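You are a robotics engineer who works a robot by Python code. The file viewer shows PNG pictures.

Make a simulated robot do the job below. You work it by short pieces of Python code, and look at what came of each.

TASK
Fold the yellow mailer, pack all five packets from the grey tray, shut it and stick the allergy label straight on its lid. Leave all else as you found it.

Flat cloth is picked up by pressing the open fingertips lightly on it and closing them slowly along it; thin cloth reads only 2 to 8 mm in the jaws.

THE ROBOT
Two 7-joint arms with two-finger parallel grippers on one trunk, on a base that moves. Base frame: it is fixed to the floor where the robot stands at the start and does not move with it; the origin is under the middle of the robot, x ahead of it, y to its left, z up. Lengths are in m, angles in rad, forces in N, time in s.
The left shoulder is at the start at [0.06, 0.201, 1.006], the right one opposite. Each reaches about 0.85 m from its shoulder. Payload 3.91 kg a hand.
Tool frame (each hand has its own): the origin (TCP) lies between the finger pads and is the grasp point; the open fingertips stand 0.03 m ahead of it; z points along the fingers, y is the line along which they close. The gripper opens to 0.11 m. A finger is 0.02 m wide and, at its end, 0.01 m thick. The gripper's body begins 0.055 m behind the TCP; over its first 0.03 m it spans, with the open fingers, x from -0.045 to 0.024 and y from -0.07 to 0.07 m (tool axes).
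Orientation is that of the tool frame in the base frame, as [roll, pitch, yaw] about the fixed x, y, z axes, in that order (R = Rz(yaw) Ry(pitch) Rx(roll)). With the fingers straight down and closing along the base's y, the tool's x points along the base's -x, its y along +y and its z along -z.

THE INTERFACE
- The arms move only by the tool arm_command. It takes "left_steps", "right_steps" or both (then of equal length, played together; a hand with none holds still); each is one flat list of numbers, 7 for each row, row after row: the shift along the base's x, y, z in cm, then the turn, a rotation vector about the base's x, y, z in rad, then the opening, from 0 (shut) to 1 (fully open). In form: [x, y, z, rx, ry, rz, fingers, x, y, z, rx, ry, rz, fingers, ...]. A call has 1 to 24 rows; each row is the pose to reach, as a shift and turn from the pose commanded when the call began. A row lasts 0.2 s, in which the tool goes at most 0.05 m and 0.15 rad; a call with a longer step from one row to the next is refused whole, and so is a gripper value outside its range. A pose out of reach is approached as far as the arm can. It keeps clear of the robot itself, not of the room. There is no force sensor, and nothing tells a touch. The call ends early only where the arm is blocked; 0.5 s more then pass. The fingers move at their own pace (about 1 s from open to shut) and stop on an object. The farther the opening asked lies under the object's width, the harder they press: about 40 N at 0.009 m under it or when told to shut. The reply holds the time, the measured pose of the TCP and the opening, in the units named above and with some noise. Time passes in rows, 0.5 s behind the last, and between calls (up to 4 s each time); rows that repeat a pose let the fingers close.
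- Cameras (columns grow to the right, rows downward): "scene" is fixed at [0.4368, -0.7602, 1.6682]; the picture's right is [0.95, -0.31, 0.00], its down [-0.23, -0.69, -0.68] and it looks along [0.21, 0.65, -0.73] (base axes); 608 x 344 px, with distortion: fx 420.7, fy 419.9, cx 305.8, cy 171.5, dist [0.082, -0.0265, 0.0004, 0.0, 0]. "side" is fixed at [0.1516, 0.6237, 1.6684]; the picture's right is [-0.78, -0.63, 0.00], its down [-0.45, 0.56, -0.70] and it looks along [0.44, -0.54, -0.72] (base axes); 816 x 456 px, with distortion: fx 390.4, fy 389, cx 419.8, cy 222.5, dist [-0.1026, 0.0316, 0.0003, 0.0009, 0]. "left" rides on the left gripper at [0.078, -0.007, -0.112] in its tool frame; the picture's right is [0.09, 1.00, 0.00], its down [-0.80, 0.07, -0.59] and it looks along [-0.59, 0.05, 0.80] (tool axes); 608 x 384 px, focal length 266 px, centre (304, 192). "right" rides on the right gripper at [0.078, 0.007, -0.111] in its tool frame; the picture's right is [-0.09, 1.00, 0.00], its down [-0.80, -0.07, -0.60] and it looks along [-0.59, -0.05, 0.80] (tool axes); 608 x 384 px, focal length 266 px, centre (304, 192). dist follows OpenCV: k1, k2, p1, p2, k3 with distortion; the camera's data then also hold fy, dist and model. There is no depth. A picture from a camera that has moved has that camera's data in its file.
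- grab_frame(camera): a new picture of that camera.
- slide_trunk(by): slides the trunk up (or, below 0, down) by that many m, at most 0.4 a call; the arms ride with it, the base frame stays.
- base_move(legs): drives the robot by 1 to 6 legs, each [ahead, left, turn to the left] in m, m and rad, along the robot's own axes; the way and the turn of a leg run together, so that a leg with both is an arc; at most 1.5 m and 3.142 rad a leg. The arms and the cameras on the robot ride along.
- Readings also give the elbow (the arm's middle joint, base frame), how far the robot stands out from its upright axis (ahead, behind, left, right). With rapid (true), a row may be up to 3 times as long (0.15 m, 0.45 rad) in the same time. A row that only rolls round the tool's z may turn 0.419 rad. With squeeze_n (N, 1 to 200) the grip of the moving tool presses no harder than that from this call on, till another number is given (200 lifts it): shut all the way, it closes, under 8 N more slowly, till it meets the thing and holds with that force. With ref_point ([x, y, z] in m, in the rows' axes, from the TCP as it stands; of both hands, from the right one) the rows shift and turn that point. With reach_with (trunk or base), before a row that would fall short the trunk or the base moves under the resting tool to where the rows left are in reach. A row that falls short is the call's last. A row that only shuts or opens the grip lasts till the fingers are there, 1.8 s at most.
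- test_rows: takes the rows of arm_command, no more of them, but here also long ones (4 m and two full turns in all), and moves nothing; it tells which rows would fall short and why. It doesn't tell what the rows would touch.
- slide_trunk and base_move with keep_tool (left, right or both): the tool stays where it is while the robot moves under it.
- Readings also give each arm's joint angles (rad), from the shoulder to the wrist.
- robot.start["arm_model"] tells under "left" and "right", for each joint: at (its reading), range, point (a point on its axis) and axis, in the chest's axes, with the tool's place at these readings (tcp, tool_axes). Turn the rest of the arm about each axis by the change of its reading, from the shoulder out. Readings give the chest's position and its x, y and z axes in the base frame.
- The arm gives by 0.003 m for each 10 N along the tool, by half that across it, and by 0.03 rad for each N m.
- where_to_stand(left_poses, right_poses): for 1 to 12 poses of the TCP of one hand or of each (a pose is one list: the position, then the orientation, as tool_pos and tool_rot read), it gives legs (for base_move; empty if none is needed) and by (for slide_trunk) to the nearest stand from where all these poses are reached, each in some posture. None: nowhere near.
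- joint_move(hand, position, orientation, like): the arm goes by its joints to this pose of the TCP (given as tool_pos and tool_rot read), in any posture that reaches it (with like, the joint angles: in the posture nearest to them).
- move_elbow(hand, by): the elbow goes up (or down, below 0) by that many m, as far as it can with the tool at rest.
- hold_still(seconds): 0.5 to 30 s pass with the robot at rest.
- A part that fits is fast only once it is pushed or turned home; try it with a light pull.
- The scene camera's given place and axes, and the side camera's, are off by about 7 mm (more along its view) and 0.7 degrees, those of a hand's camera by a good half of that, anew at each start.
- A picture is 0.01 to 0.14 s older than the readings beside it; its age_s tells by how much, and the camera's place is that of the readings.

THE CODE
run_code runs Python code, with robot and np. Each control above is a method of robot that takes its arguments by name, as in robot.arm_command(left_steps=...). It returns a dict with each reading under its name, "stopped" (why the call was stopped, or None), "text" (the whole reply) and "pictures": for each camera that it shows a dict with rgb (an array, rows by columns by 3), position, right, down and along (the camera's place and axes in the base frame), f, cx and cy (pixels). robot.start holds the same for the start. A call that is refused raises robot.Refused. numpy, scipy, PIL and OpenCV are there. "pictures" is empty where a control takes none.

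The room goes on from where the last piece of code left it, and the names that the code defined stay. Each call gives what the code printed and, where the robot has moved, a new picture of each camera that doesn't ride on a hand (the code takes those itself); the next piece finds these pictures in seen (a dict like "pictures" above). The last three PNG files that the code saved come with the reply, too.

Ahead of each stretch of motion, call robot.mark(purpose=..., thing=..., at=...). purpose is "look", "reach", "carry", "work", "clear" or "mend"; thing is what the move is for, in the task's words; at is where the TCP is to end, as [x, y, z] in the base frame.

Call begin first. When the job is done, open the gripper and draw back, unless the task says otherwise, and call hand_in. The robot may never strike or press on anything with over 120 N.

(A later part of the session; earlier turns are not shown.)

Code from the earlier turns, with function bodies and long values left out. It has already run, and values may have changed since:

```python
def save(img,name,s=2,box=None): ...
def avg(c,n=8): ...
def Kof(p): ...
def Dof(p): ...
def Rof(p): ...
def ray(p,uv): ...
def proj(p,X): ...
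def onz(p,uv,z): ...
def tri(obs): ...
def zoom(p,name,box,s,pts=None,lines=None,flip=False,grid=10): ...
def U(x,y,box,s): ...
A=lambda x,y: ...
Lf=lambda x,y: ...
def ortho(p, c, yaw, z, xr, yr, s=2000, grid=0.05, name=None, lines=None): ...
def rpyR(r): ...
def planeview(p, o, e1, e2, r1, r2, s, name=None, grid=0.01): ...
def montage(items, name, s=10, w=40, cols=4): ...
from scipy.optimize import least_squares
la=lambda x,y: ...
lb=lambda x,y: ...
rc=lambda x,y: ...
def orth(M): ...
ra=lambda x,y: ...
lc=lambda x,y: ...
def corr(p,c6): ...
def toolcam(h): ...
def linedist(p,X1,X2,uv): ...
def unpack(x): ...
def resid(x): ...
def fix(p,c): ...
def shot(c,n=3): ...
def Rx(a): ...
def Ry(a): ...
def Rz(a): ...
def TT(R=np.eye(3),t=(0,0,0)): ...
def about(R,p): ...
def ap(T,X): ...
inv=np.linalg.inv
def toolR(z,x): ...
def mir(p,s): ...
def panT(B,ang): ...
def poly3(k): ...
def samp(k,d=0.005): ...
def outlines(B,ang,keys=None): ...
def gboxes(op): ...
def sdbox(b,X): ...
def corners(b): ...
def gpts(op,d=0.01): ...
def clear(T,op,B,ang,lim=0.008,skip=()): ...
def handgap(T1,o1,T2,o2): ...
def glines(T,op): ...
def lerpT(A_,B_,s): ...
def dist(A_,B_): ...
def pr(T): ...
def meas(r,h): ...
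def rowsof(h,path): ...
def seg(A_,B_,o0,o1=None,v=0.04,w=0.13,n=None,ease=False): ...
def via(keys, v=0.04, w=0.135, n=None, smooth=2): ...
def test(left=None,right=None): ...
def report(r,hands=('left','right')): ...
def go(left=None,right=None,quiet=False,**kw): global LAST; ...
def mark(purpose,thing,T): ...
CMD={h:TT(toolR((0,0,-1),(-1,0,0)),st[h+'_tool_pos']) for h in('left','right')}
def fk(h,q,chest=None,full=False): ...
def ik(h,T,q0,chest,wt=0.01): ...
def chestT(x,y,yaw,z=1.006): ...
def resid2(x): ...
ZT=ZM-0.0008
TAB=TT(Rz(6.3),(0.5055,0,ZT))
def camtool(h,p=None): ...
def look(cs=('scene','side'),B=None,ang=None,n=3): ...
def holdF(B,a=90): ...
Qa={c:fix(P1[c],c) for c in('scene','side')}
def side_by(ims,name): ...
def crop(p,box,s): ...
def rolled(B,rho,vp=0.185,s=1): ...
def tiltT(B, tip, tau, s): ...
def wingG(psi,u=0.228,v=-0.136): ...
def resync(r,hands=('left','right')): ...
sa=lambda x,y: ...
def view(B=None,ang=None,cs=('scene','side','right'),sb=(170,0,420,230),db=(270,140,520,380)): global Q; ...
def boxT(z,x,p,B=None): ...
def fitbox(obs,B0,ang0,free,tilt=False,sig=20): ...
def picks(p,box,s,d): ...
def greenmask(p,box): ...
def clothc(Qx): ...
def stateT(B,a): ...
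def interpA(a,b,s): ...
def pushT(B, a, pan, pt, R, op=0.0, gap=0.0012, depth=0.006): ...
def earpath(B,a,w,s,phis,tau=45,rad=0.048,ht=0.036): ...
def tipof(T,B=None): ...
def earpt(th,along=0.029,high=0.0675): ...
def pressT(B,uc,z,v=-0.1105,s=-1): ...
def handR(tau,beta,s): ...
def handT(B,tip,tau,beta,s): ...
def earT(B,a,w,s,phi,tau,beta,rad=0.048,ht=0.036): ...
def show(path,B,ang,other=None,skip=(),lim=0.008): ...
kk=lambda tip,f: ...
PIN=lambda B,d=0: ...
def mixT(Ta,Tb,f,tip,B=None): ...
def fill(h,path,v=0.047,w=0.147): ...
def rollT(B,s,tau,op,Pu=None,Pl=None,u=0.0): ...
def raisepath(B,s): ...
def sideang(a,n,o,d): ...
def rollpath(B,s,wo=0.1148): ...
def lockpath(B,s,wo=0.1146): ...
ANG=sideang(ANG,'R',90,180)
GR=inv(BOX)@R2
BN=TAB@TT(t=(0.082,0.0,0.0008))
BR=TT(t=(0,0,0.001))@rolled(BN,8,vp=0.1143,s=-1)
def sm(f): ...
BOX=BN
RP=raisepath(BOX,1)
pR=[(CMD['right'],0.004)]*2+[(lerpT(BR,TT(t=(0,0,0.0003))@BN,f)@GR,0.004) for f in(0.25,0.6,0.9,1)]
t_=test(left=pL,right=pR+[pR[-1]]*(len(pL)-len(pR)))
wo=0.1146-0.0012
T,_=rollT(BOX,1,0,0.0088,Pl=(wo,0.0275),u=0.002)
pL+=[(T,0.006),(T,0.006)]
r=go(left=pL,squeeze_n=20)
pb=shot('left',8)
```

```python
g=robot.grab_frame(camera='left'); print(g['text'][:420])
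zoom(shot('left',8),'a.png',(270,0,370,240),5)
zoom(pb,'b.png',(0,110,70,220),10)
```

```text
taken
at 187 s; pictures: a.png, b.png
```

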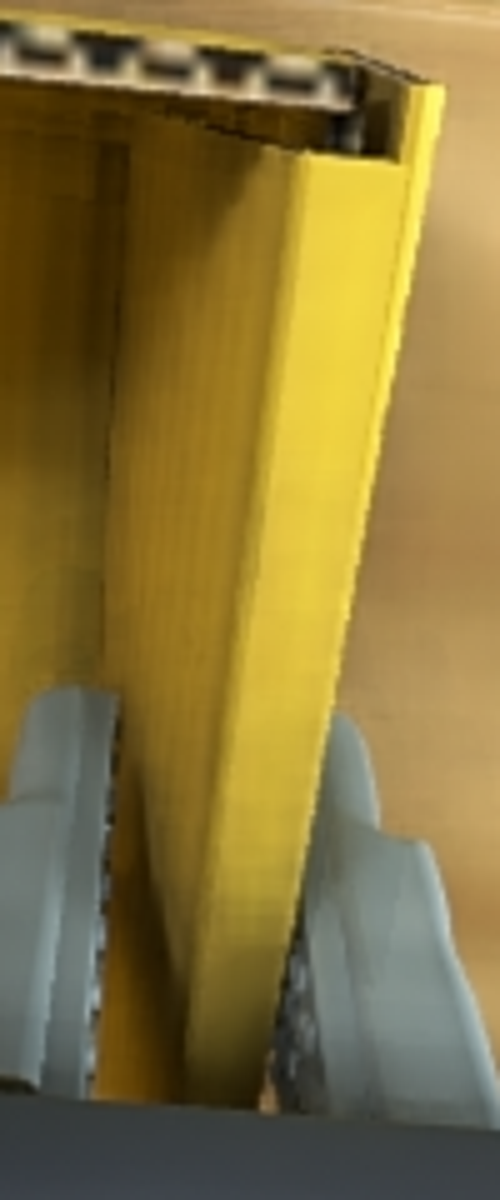

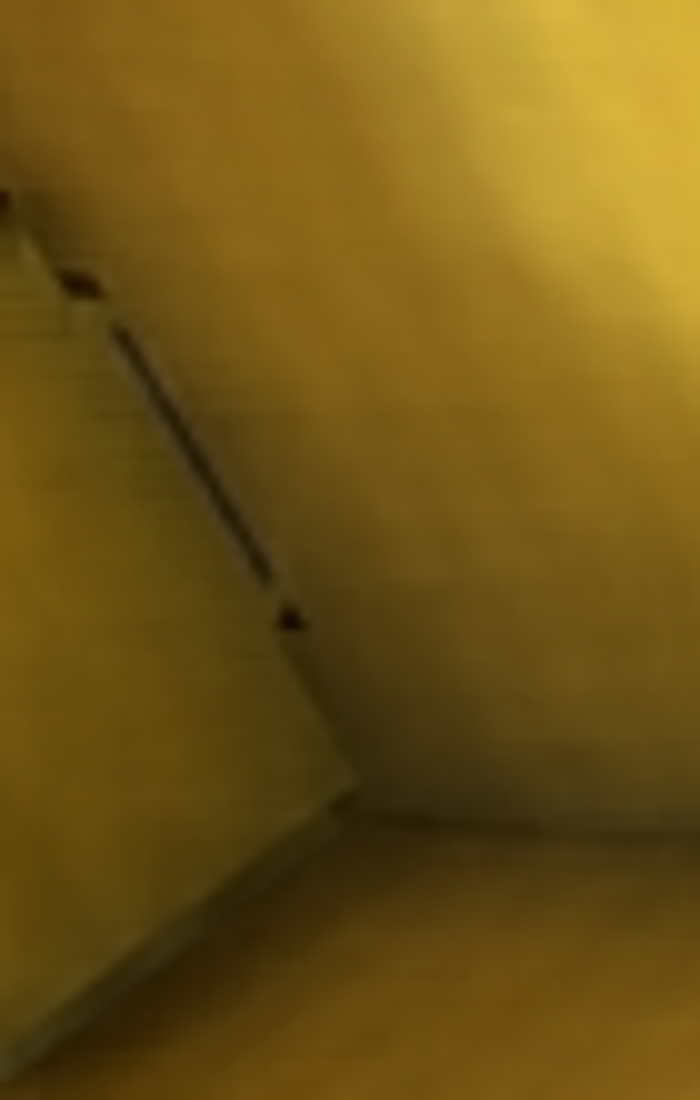

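```python
c0=wo-0.0044
pL=[(handT(BOX,(0.002,c0+dv,z),ta,0,1),0.006) for dv,z,ta in((0.002,0.029,2),(0.004,0.030,3.5),(0.004,0.030,3.5),(0.002,0.030,1.5),(0,0.029,0))]
r=go(left=pL); report(r,('right',))
pb=shot('left',8); zoom(pb,'a.png',(270,0,370,240),5)
zoom(shot('right',8),'b.png',(538,110,608,230),10)
```

```text
TEXT: left joints allow a turn about the tool's z of: [4.363, -3.316]
left pos [0.5772 0.1173 0.9188] err mm [ 0.2 -0.3 -0.3] deg [-0.27  0.09 -0.02] open 0.0099 q [-0.39  0.72  0.25  1.63 -0.52  1.06  0.9 ]
t 188.7 stopped None chest [0.1417, 0.0777, 1.0068]
right pos [ 0.6    -0.1019  0.9152] err mm [-1.1 -1.4  2.6] deg [ 0.29 -0.2  -0.19] open 0.0090 q [ 0.02  0.4   0.06  1.85 -0.46  0.96  0.32]
t 188.7 stopped None chest [0.1417, 0.0777, 1.0068]
at 189 s; pictures: scene, side, a.png, b.png
```

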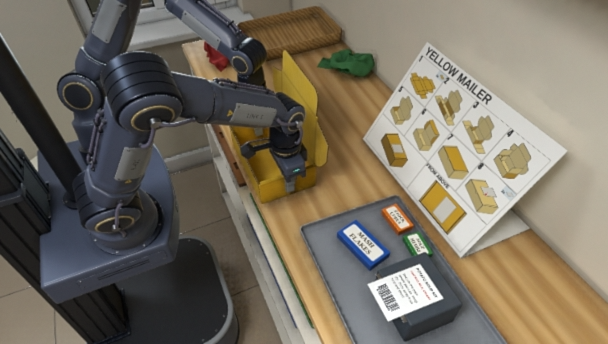

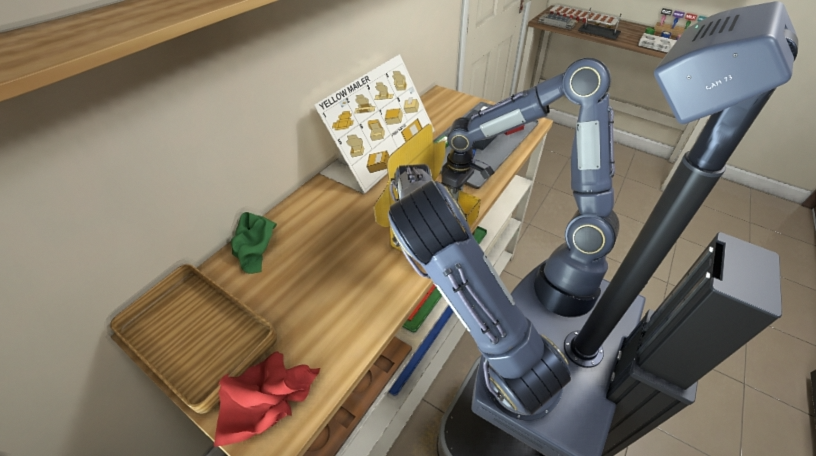

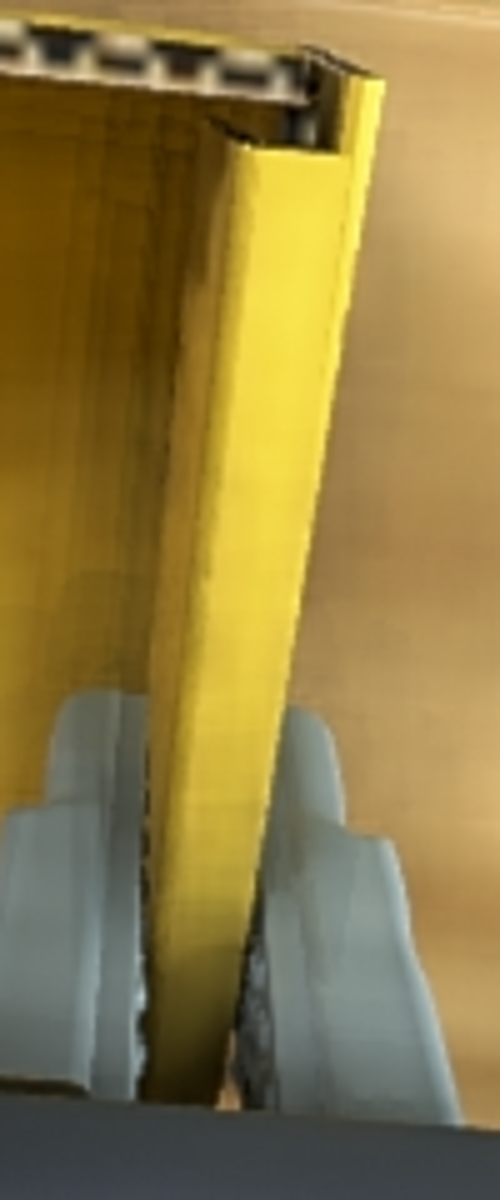

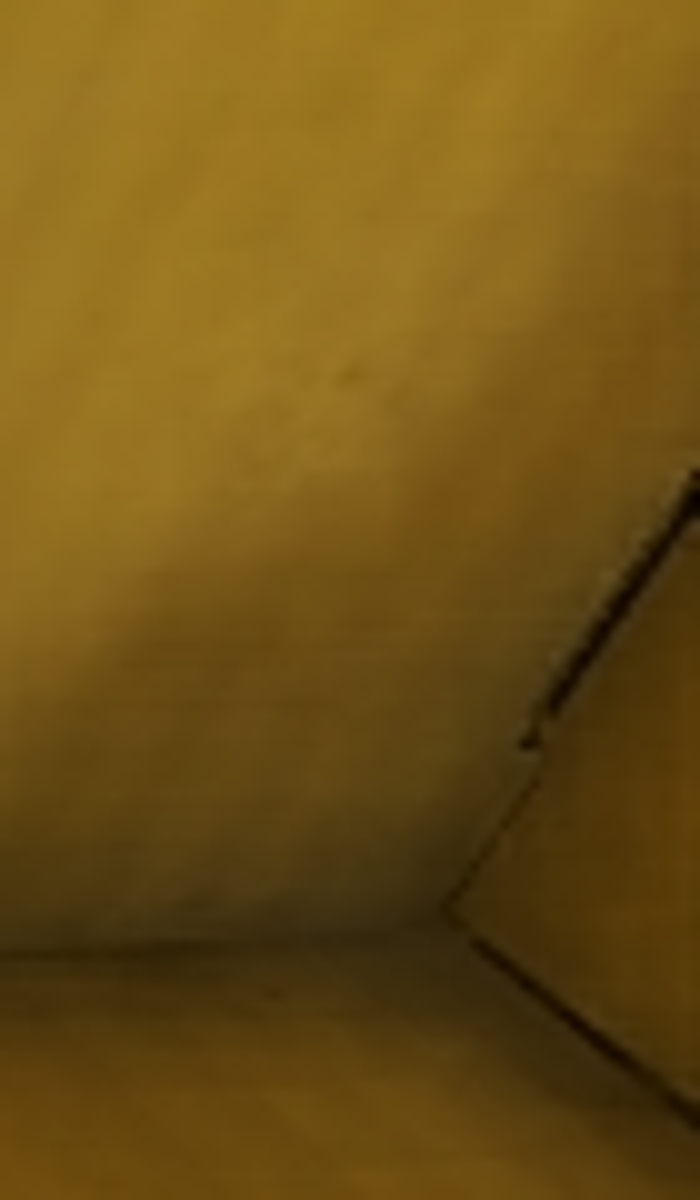

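```python
L1=CMD['left']
pL=[(TT(t=(0,0,-dz))@L1,0.006) for dz in(0.004,0.008,0.011)]
mark('work','yellow mailer: press the left wall down so its tabs seat',pL[-1][0])
r=go(left=pL); report(r,('right',))
p=shot('left',8); zoom(p,'a.png',(270,0,370,240),5)
zoom(shot('right',8),'b.png',(538,110,608,230),10)
zoom(p,'c.png',(0,110,70,220),10)
```

```text
TEXT: left joints allow a turn about the tool's z of: [4.363, -3.316]
left pos [0.5764 0.1178 0.9168] err mm [-0.6  0.2  8.7] deg [-0.48 -0.17 -0.08] open 0.0098 q [-0.39  0.73  0.24  1.64 -0.52  1.05  0.9 ]
t 189.6 stopped None chest [0.1408, 0.077, 1.0077]
right pos [ 0.5999 -0.1023  0.9151] err mm [-1.2 -1.8  2.5] deg [ 0.05 -0.28 -0.14] open 0.0090 q [ 0.01  0.4   0.06  1.85 -0.46  0.96  0.33]
t 189.6 stopped None chest [0.1408, 0.077, 1.0077]
at 190 s; pictures: scene, side, a.png, b.png, c.png
```

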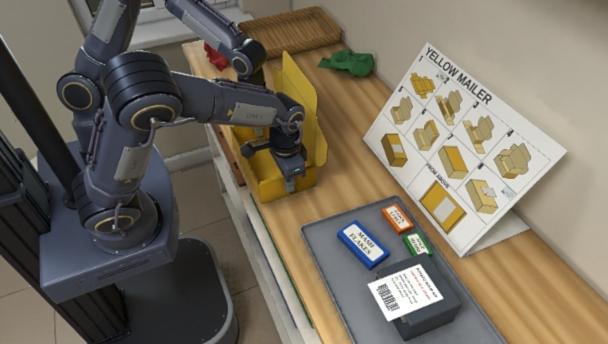

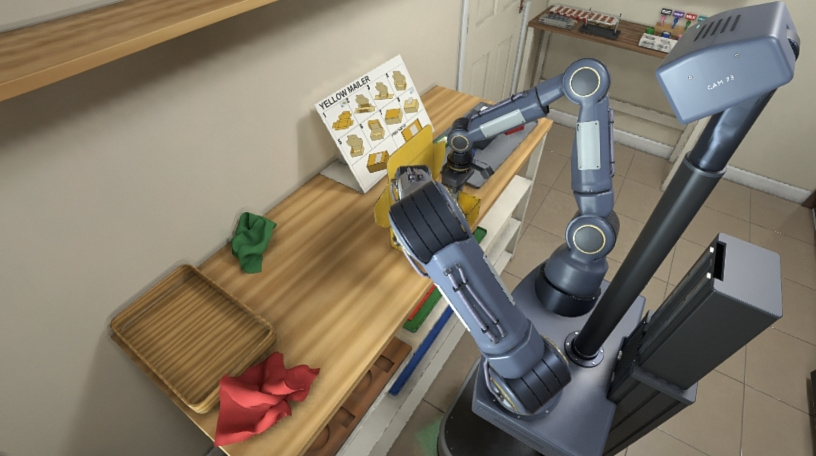

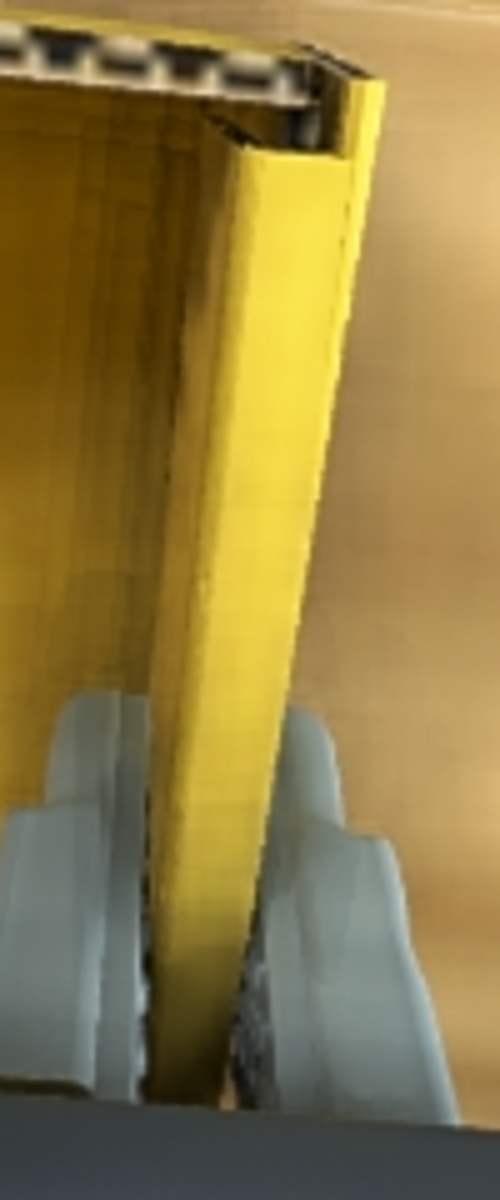

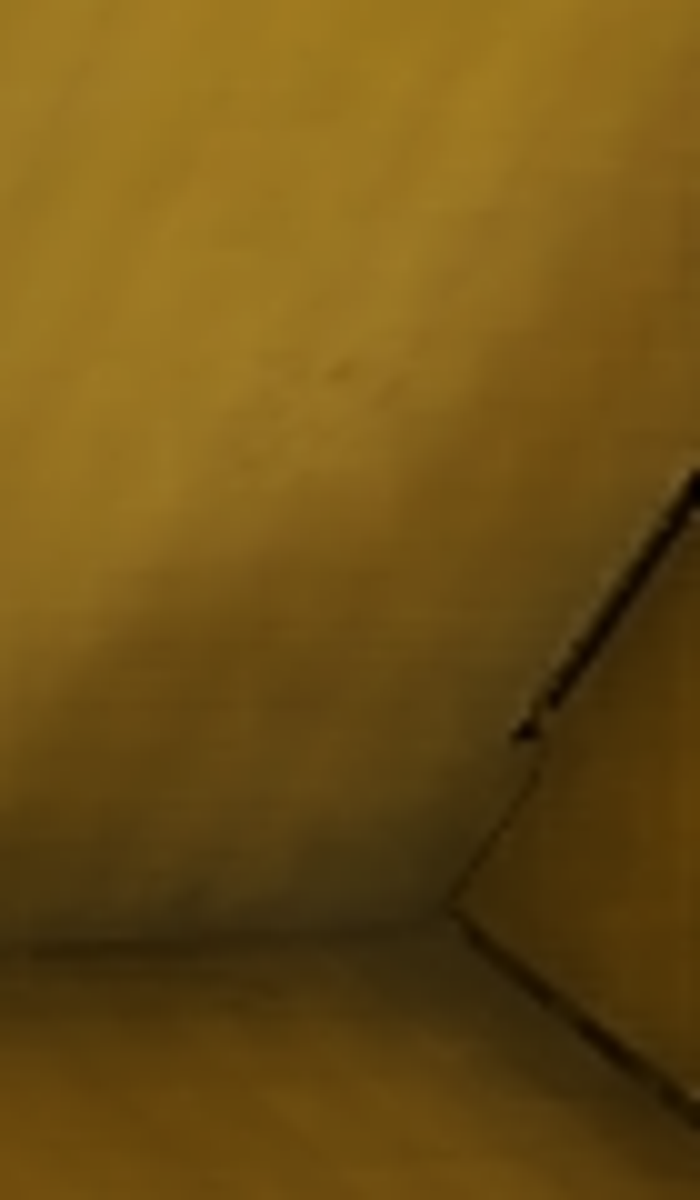

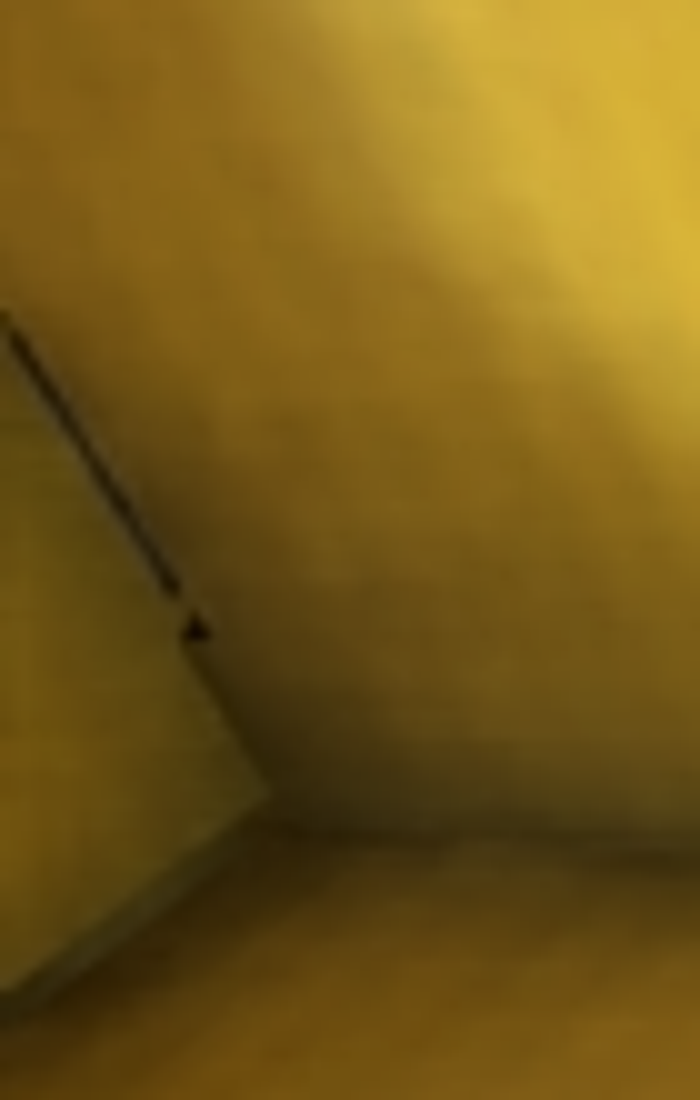

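```python
pL=[(TT(t=(0,0,-0.004))@L1,0.003),(TT(t=(0,0,0.0))@L1,0.0),(TT(t=(0,0,0.001))@L1,0.0),(TT(t=(0,0,0.001))@L1,0.0)]
mark('work','yellow mailer: press the left inner wall out against the ears',pL[-1][0])
r=go(left=pL,squeeze_n=40); report(r,('right',))
p=shot('left',8); zoom(p,'a.png',(270,0,370,240),5)
zoom(shot('right',8),'b.png',(538,110,608,230),10)
```

```text
TEXT: left joints allow a turn about the tool's z of: [4.363, -3.316]
left pos [0.5748 0.1169 0.9182] err mm [-2.2 -0.7 -1.9] deg [0.43 0.1  0.04] open 0.0083 q [-0.4   0.72  0.24  1.63 -0.52  1.08  0.91]
t 190.5 stopped None chest [0.1416, 0.077, 1.0067]
right pos [ 0.6001 -0.1021  0.9144] err mm [-1.  -1.6  1.8] deg [ 0.39 -0.13 -0.13] open 0.0090 q [ 0.02  0.4   0.06  1.85 -0.46  0.96  0.32]
t 190.5 stopped None chest [0.1416, 0.077, 1.0067]
at 191 s; pictures: scene, side, a.png, b.png
```

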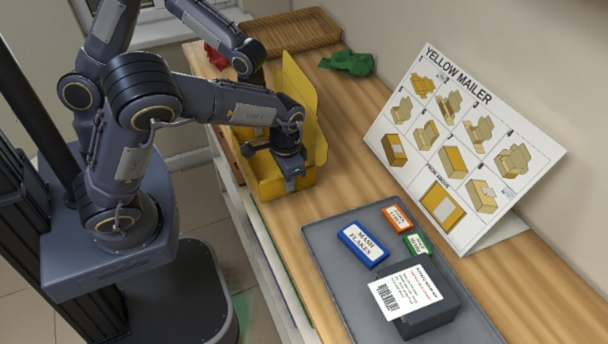

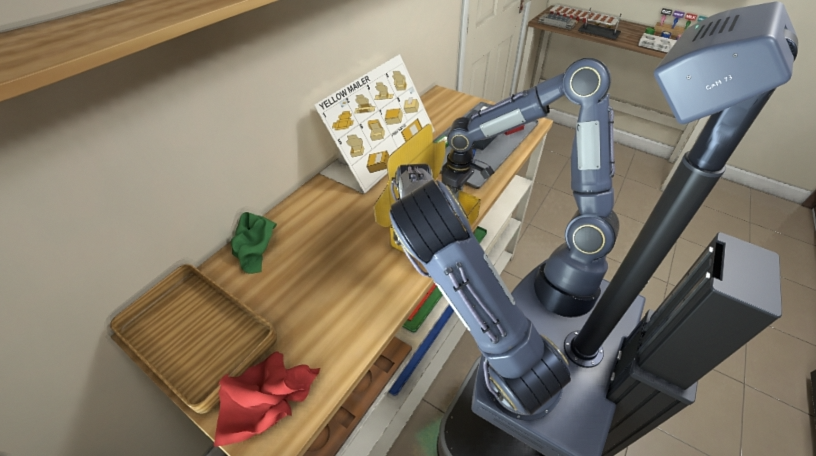

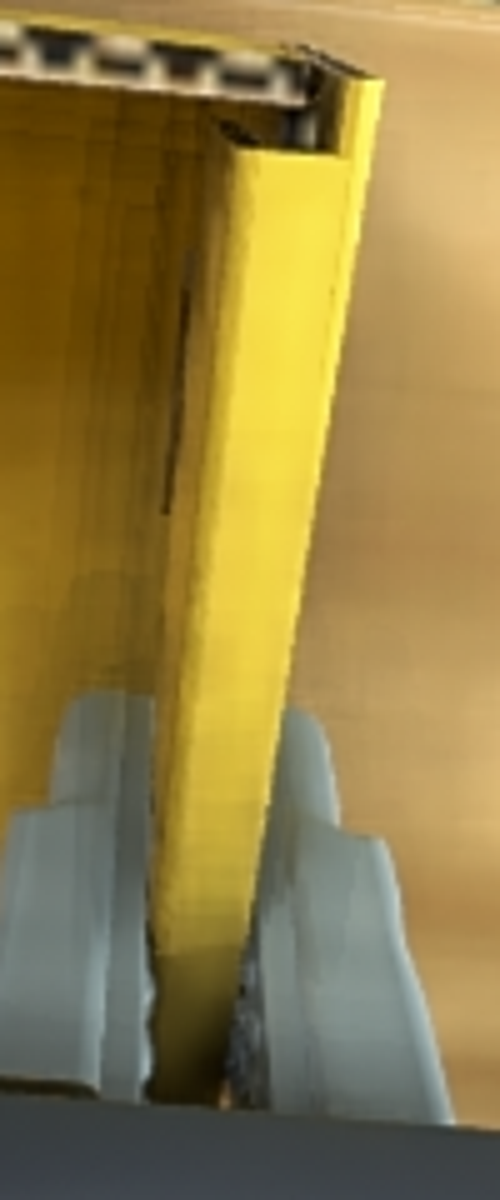

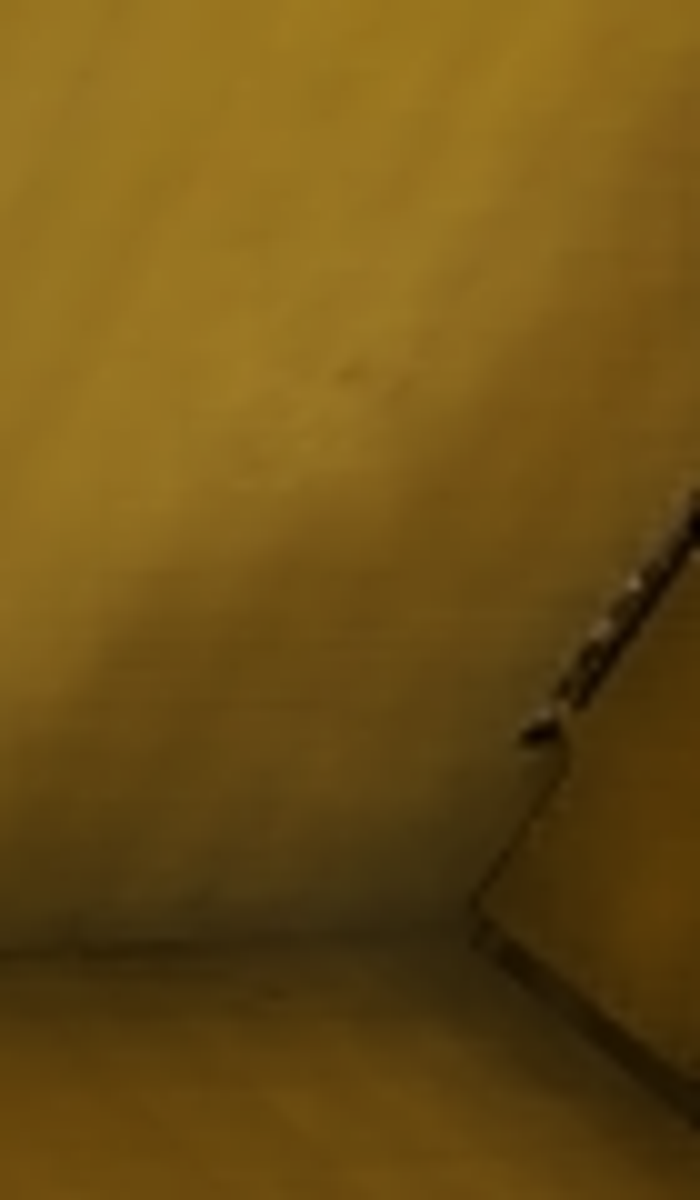

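```python
pL=[(TT(t=(0,0,-dz))@L1,0.0) for dz in(0.003,0.007,0.011,0.013)]
mark('work','yellow mailer: press the left wall down so its tabs seat',pL[-1][0])
r=go(left=pL,squeeze_n=12); report(r,('right',))
p=shot('left',8); zoom(p,'a.png',(270,0,370,240),5)
zoom(shot('right',8),'b.png',(538,110,608,230),10)
```

```text
TEXT: left joints allow a turn about the tool's z of: [4.363, -3.316]
left pos [0.5749 0.1165 0.9117] err mm [-2.1 -1.1  5.6] deg [-0.31 -0.09 -0.08] open 0.0096 q [-0.37  0.74  0.26  1.64 -0.54  1.06  0.92]
t 192.0 stopped None chest [0.1413, 0.0767, 1.0049]
right pos [ 0.5994 -0.1031  0.9142] err mm [-1.7 -2.6  1.6] deg [ 0.04 -0.17 -0.19] open 0.0090 q [ 0.01  0.4   0.06  1.84 -0.46  0.96  0.32]
t 192.0 stopped None chest [0.1413, 0.0767, 1.0049]
at 192 s; pictures: scene, side, a.png, b.png
```

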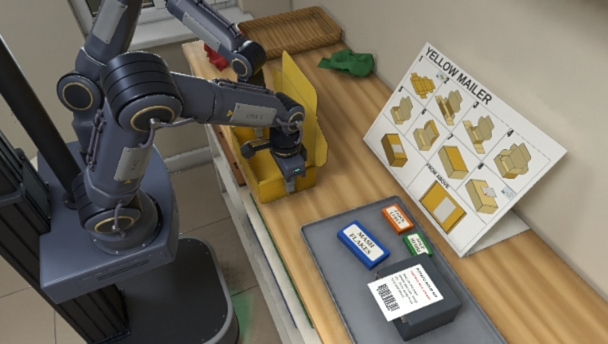

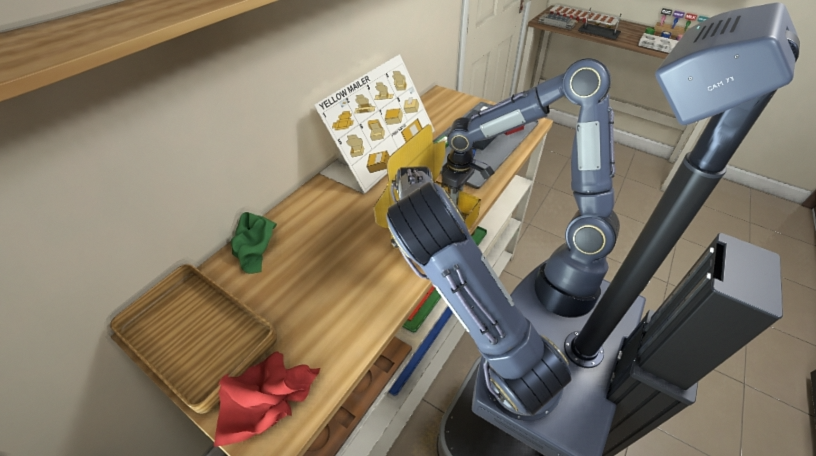

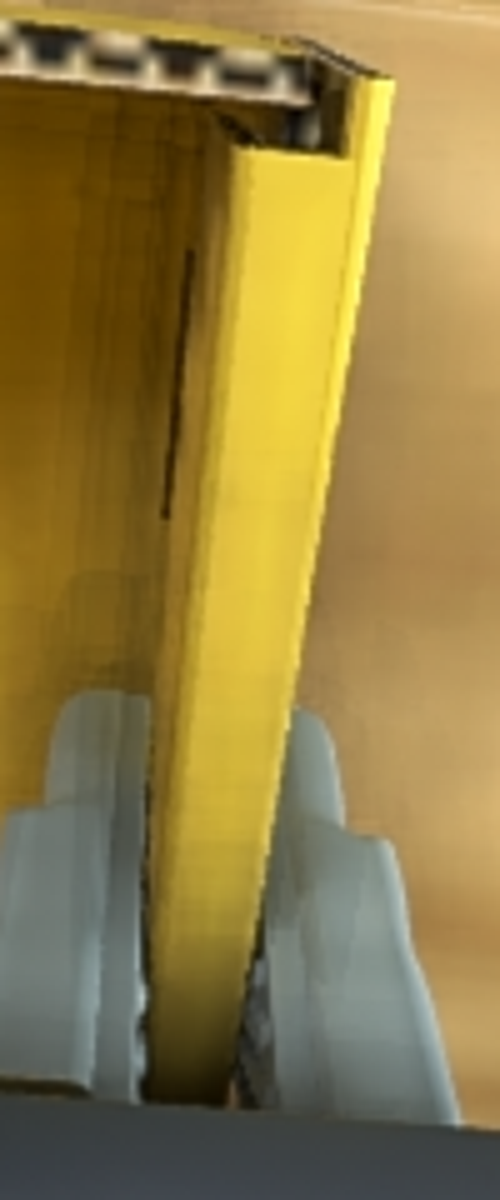

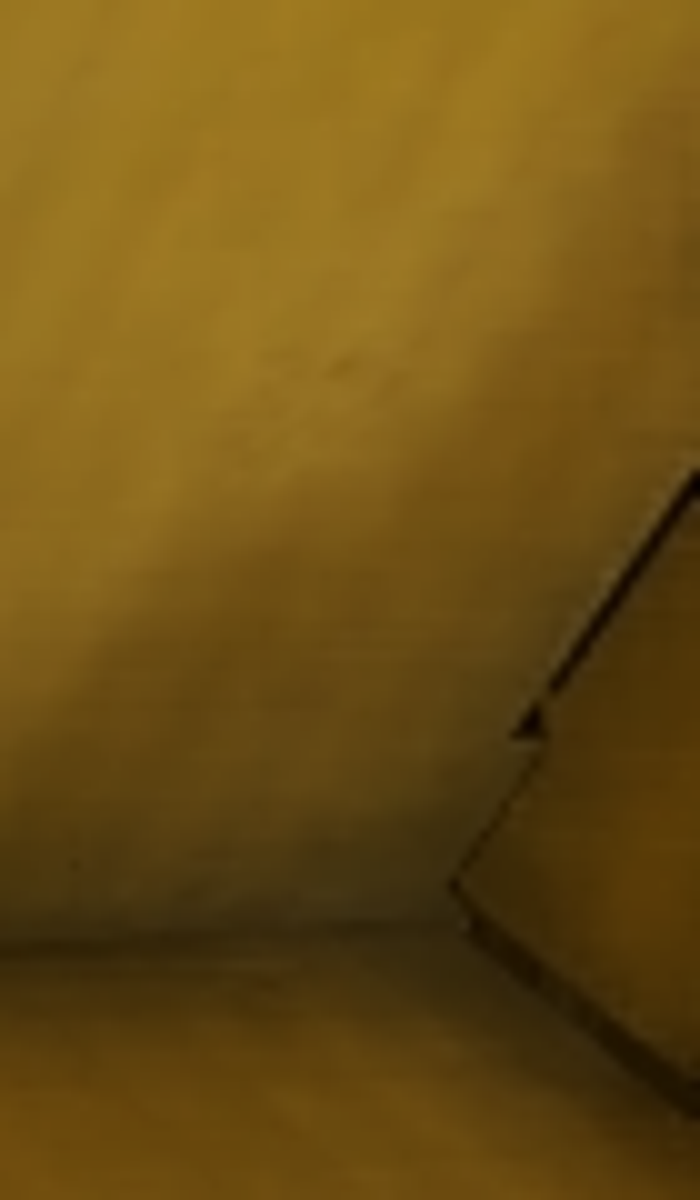

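```python
ANG=sideang(ANG,'L',90,180)
Q=look(('scene','side'),8)
zoom(Q['scene'],'a.png',(290,180,520,344),6)
zoom(Qa['side'],'b.png',(400,85,560,195),9)
zoom(Q['side'],'c.png',(400,85,560,195),9)
```

```text
at 192 s; pictures: a.png, b.png, c.png
```

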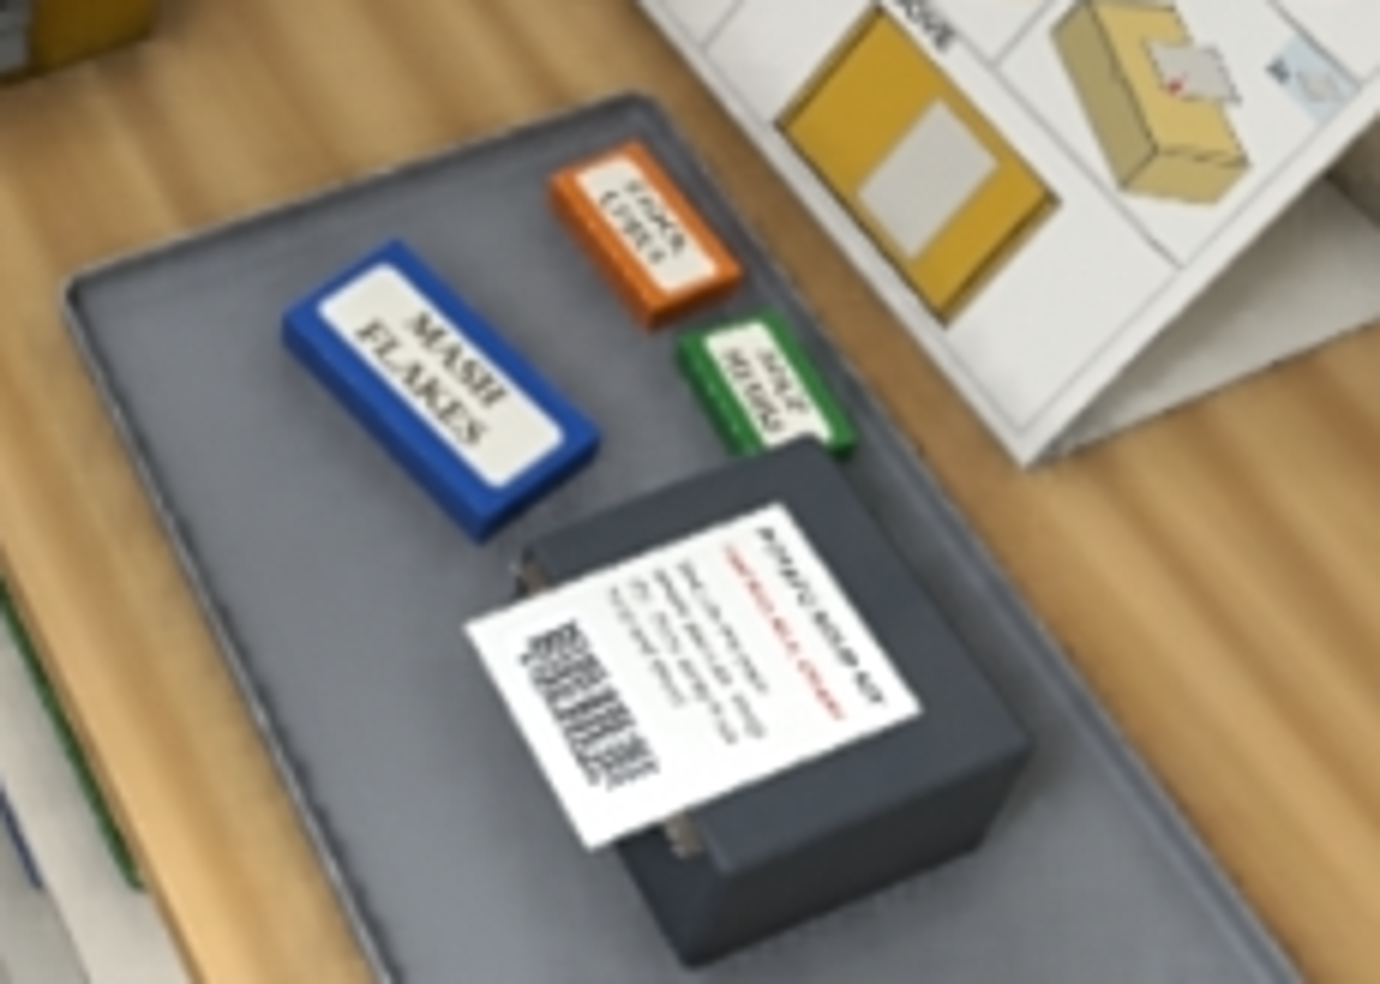

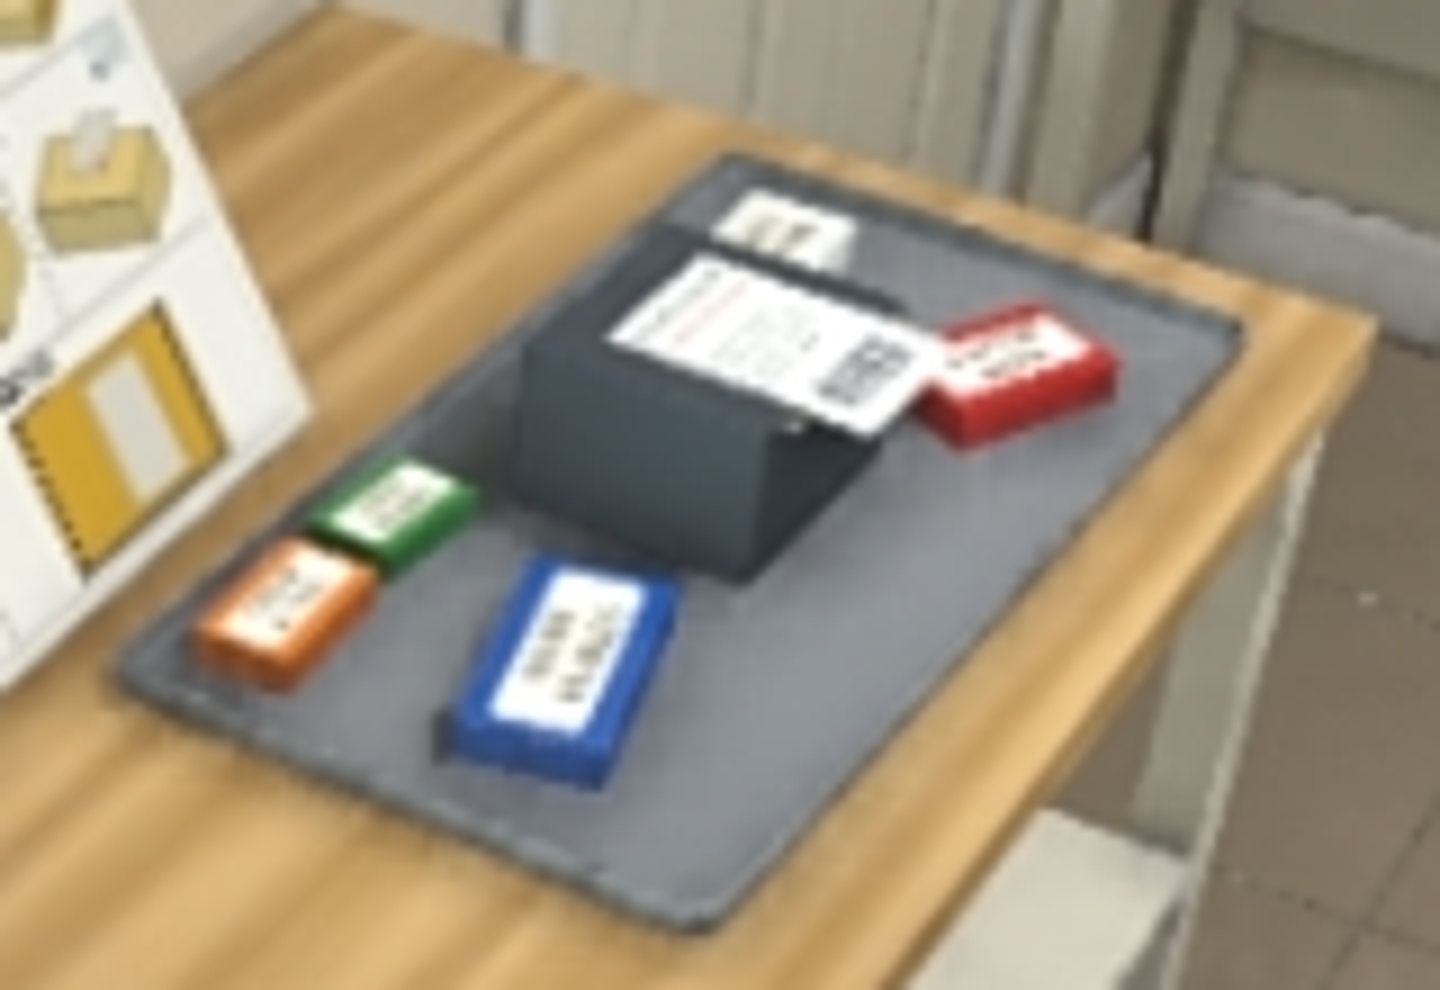

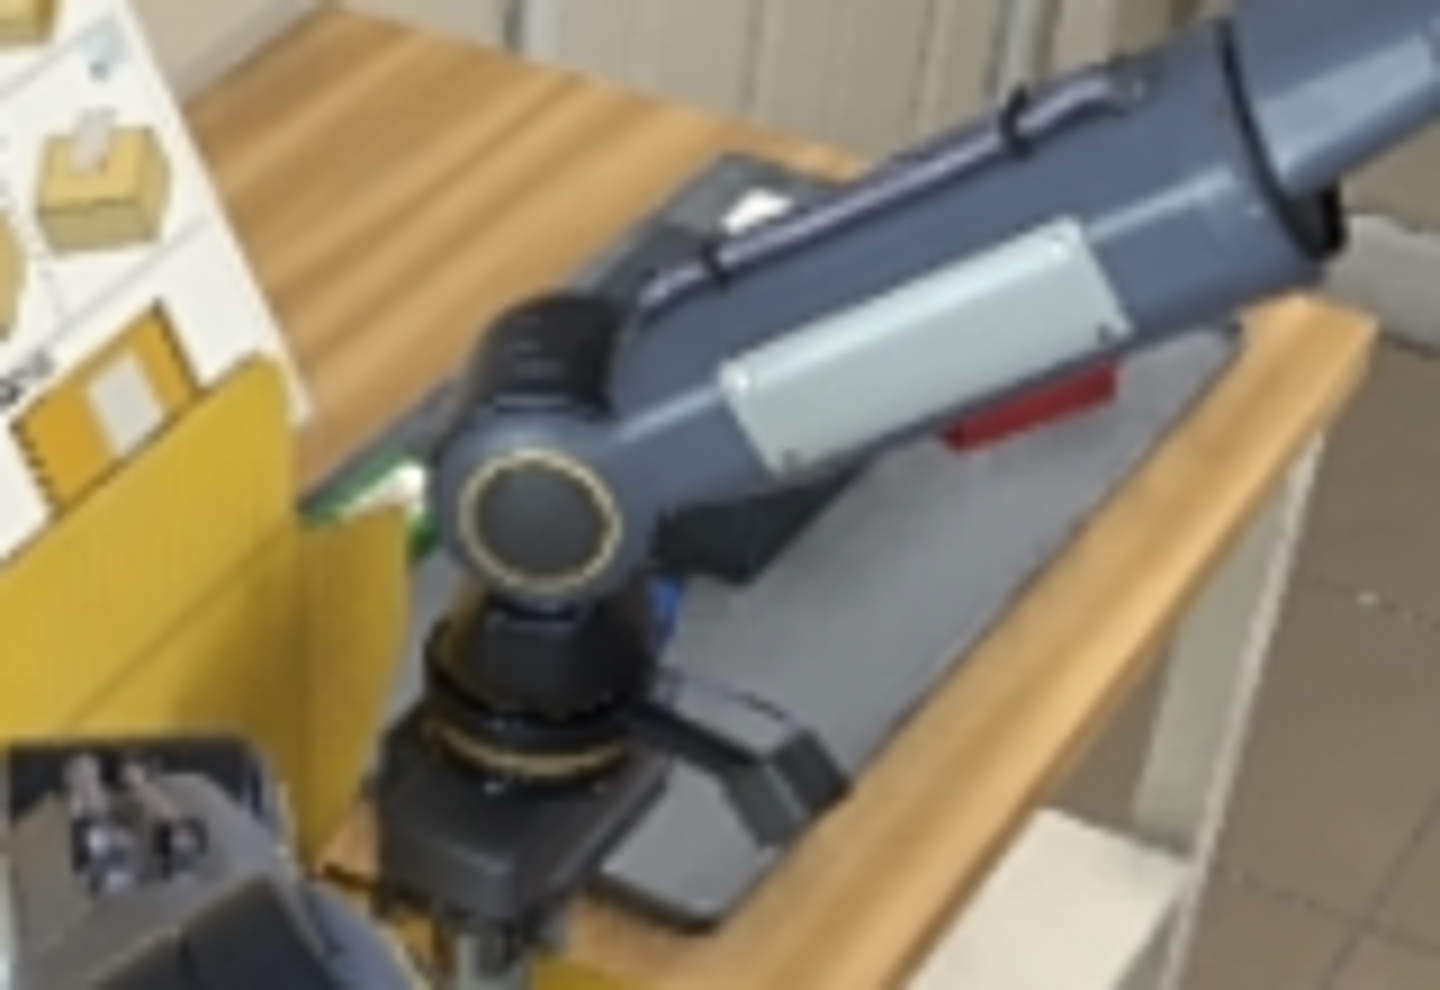

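```python
def pkT(k): return TAB@TT(Rz(k['yaw']),(k['X'],k['Y'],k['z0']))
def pkpt(k,c): return ap(pkT(k),(c[0]*k['W']/2,c[1]*k['L']/2,c[2]*k['H']))
def pklines(k,T=None):
    T=pkT(k) if T is None else T
    c=ap(T,corners(np.array([[-k['W']/2,k['W']/2],[-k['L']/2,k['L']/2],[0,k['H']]])))
    return [c[[i,j]] for i,j in((0,1),(2,3),(4,5),(6,7),(0,2),(1,3),(4,6),(5,7),(0,4),(1,5),(2,6),(3,7))]
def fitpk(k0,obs,sig=dict(X=.1,Y=.1,yaw=60,L=.03,W=.02,H=.01,z0=.002)):
    ks=list(sig)
    def un(x): return dict(k0,**{n:k0[n]+v*sig[n] for n,v in zip(ks,x)})
    def r_(x):
        k=un(x); return np.r_[np.concatenate([(proj(p,pkpt(k,c))[0]-uv)/0.6 for p,c,uv in obs]),x]
    s=least_squares(r_,np.zeros(len(ks)),loss='soft_l1'); k=un(s.x)
    print({n:round(float(v),4) for n,v in k.items()},'res',np.linalg.norm(s.fun[:2*len(obs)].reshape(-1,2)*0.6,axis=1).round(1)); return k
bs=(290,180,520,344); bd=(400,85,560,195); Ps=Q['scene']; Pd=Qa['side']
OB={}
OB['blue']=picks(Ps,bs,6,{(-1,1,1):(283,315),(1,1,1):(395,236),(1,-1,1):(601,433),(-1,-1,1):(480,515),(-1,1,0):(283,343),(-1,-1,0):(480,545)})+picks(Pd,bd,9,{(1,1,1):(449,718),(-1,1,1):(607,752),(-1,-1,1):(682,572),(1,-1,1):(533,551),(-1,1,0):(603,790)})
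OB['orange']=picks(Ps,bs,6,{(-1,1,1):(549,176),(1,1,1):(637,138),(1,-1,1):(744,268),(-1,-1,1):(648,305),(-1,-1,0):(652,330)})+picks(Pd,bd,9,{(1,1,1):(192,628),(-1,1,1):(278,656),(-1,-1,1):(378,562),(1,-1,1):(290,536),(-1,1,0):(282,692)})
OB['green']=picks(Ps,bs,6,{(-1,1,1):(677,338),(1,1,1):(772,310),(1,-1,1):(858,438),(-1,1,0):(679,365)})+picks(Pd,bd,9,{(1,1,1):(305,522),(-1,1,1):(385,548),(-1,-1,1):(480,484),(1,-1,1):(400,455),(-1,1,0):(385,580)})
OB['red']=picks(Pd,bd,9,{(-1,1,1):(962,408),(-1,-1,1):(1118,357),(1,-1,1):(1040,297),(-1,1,0):(965,450),(-1,-1,0):(1115,395)})
OB['white']=picks(Pd,bd,9,{(1,-1,1):(752,188),(-1,-1,1):(856,215),(-1,-1,0):(852,250)})
PK={}
for n,(X,Y,yaw,L,W) in dict(blue=(.18,-.32,20,.11,.055),orange=(.29,-.29,10,.07,.04),green=(.28,-.37,0,.07,.04),red=(.12,-.62,-30,.09,.06),white=(.24,-.66,0,.07,.045)).items():
    PK[n]=fitpk(dict(X=X,Y=Y,yaw=yaw,L=L,W=W,H=.02,z0=.003),OB[n])
# label and dispenser
LB=[tri([(Ps,U(*a,bs,6)),(Pd,U(*b,bd,9))]) for a,b in(((463,625),(872,437)),((780,503),(606,338)),((921,711),(698,252)),((592,851),(955,342)))]
for X,e in LB: print(ap(inv(TAB),X).round(4),np.round(e,4))
DP=[tri([(Ps,U(*a,bs,6)),(Pd,U(*b,bd,9))]) for a,b in(((822,438),(522,343)),((1030,745),(668,222)),((520,548),(768,425)))]
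for X,e in DP: print('disp',ap(inv(TAB),X).round(4),np.round(e,4))
for uv in((108,680),(700,935),(1245,325),(728,152)): print('tray',ap(inv(TAB),onz(Pd,U(*uv,bd,9),ZT+0.01)).round(3))
L=sum([pklines(k) for k in PK.values()],[])
zoom(Ps,'a.png',bs,6,lines=L); zoom(Pd,'b.png',bd,9,lines=L)
```

```text
{'X': 0.1718, 'Y': -0.3248, 'yaw': 13.0686, 'L': 0.1088, 'W': 0.0577, 'H': 0.0191, 'z0': 0.0027} res [0.5 0.5 0.4 0.8 0.4 0.1 0.8 0.3 1.6 0.7 0.3]
{'X': 0.2795, 'Y': -0.2966, 'yaw': 1.3064, 'L': 0.0706, 'W': 0.0396, 'H': 0.0163, 'z0': 0.0042} res [0.9 0.1 0.1 1.3 0.5 0.3 0.9 0.6 0.2 0.4]
{'X': 0.2797, 'Y': -0.3784, 'yaw': -4.5744, 'L': 0.0595, 'W': 0.0374, 'H': 0.0149, 'z0': 0.0026} res [1.1 0.1 0.2 0.9 0.8 0.8 0.5 0.3 0.6]
{'X': 0.1203, 'Y': -0.612, 'yaw': -26.8072, 'L': 0.0844, 'W': 0.0533, 'H': 0.0192, 'z0': 0.003} res [0.5 0.4 0.2 0.7 0.2]
{'X': 0.2424, 'Y': -0.6472, 'yaw': 5.7329, 'L': 0.0694, 'W': 0.0493, 'H': 0.0178, 'z0': 0.003} res [0.  0.1 0.1]
[ 0.1096 -0.4397  0.0759] [0.0006 0.0006]
[ 0.2255 -0.4444  0.0767] [0.0006 0.0006]
[ 0.2234 -0.5216  0.0777] [0.0018 0.0018]
[ 0.1088 -0.5182  0.0771] [0.0021 0.0021]
disp [ 0.254  -0.4282  0.0732] [0.0002 0.0002]
disp [ 0.2477 -0.5427  0.074 ] [0.0012 0.0012]
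disp [ 0.1428 -0.4232  0.0763] [0.0032 0.0032]
tray [ 0.315 -0.227  0.01 ]
tray [ 0.063 -0.218  0.01 ]
tray [ 0.048 -0.713  0.01 ]
tray [ 0.302 -0.722  0.01 ]
at 192 s; pictures: a.png, b.png
```

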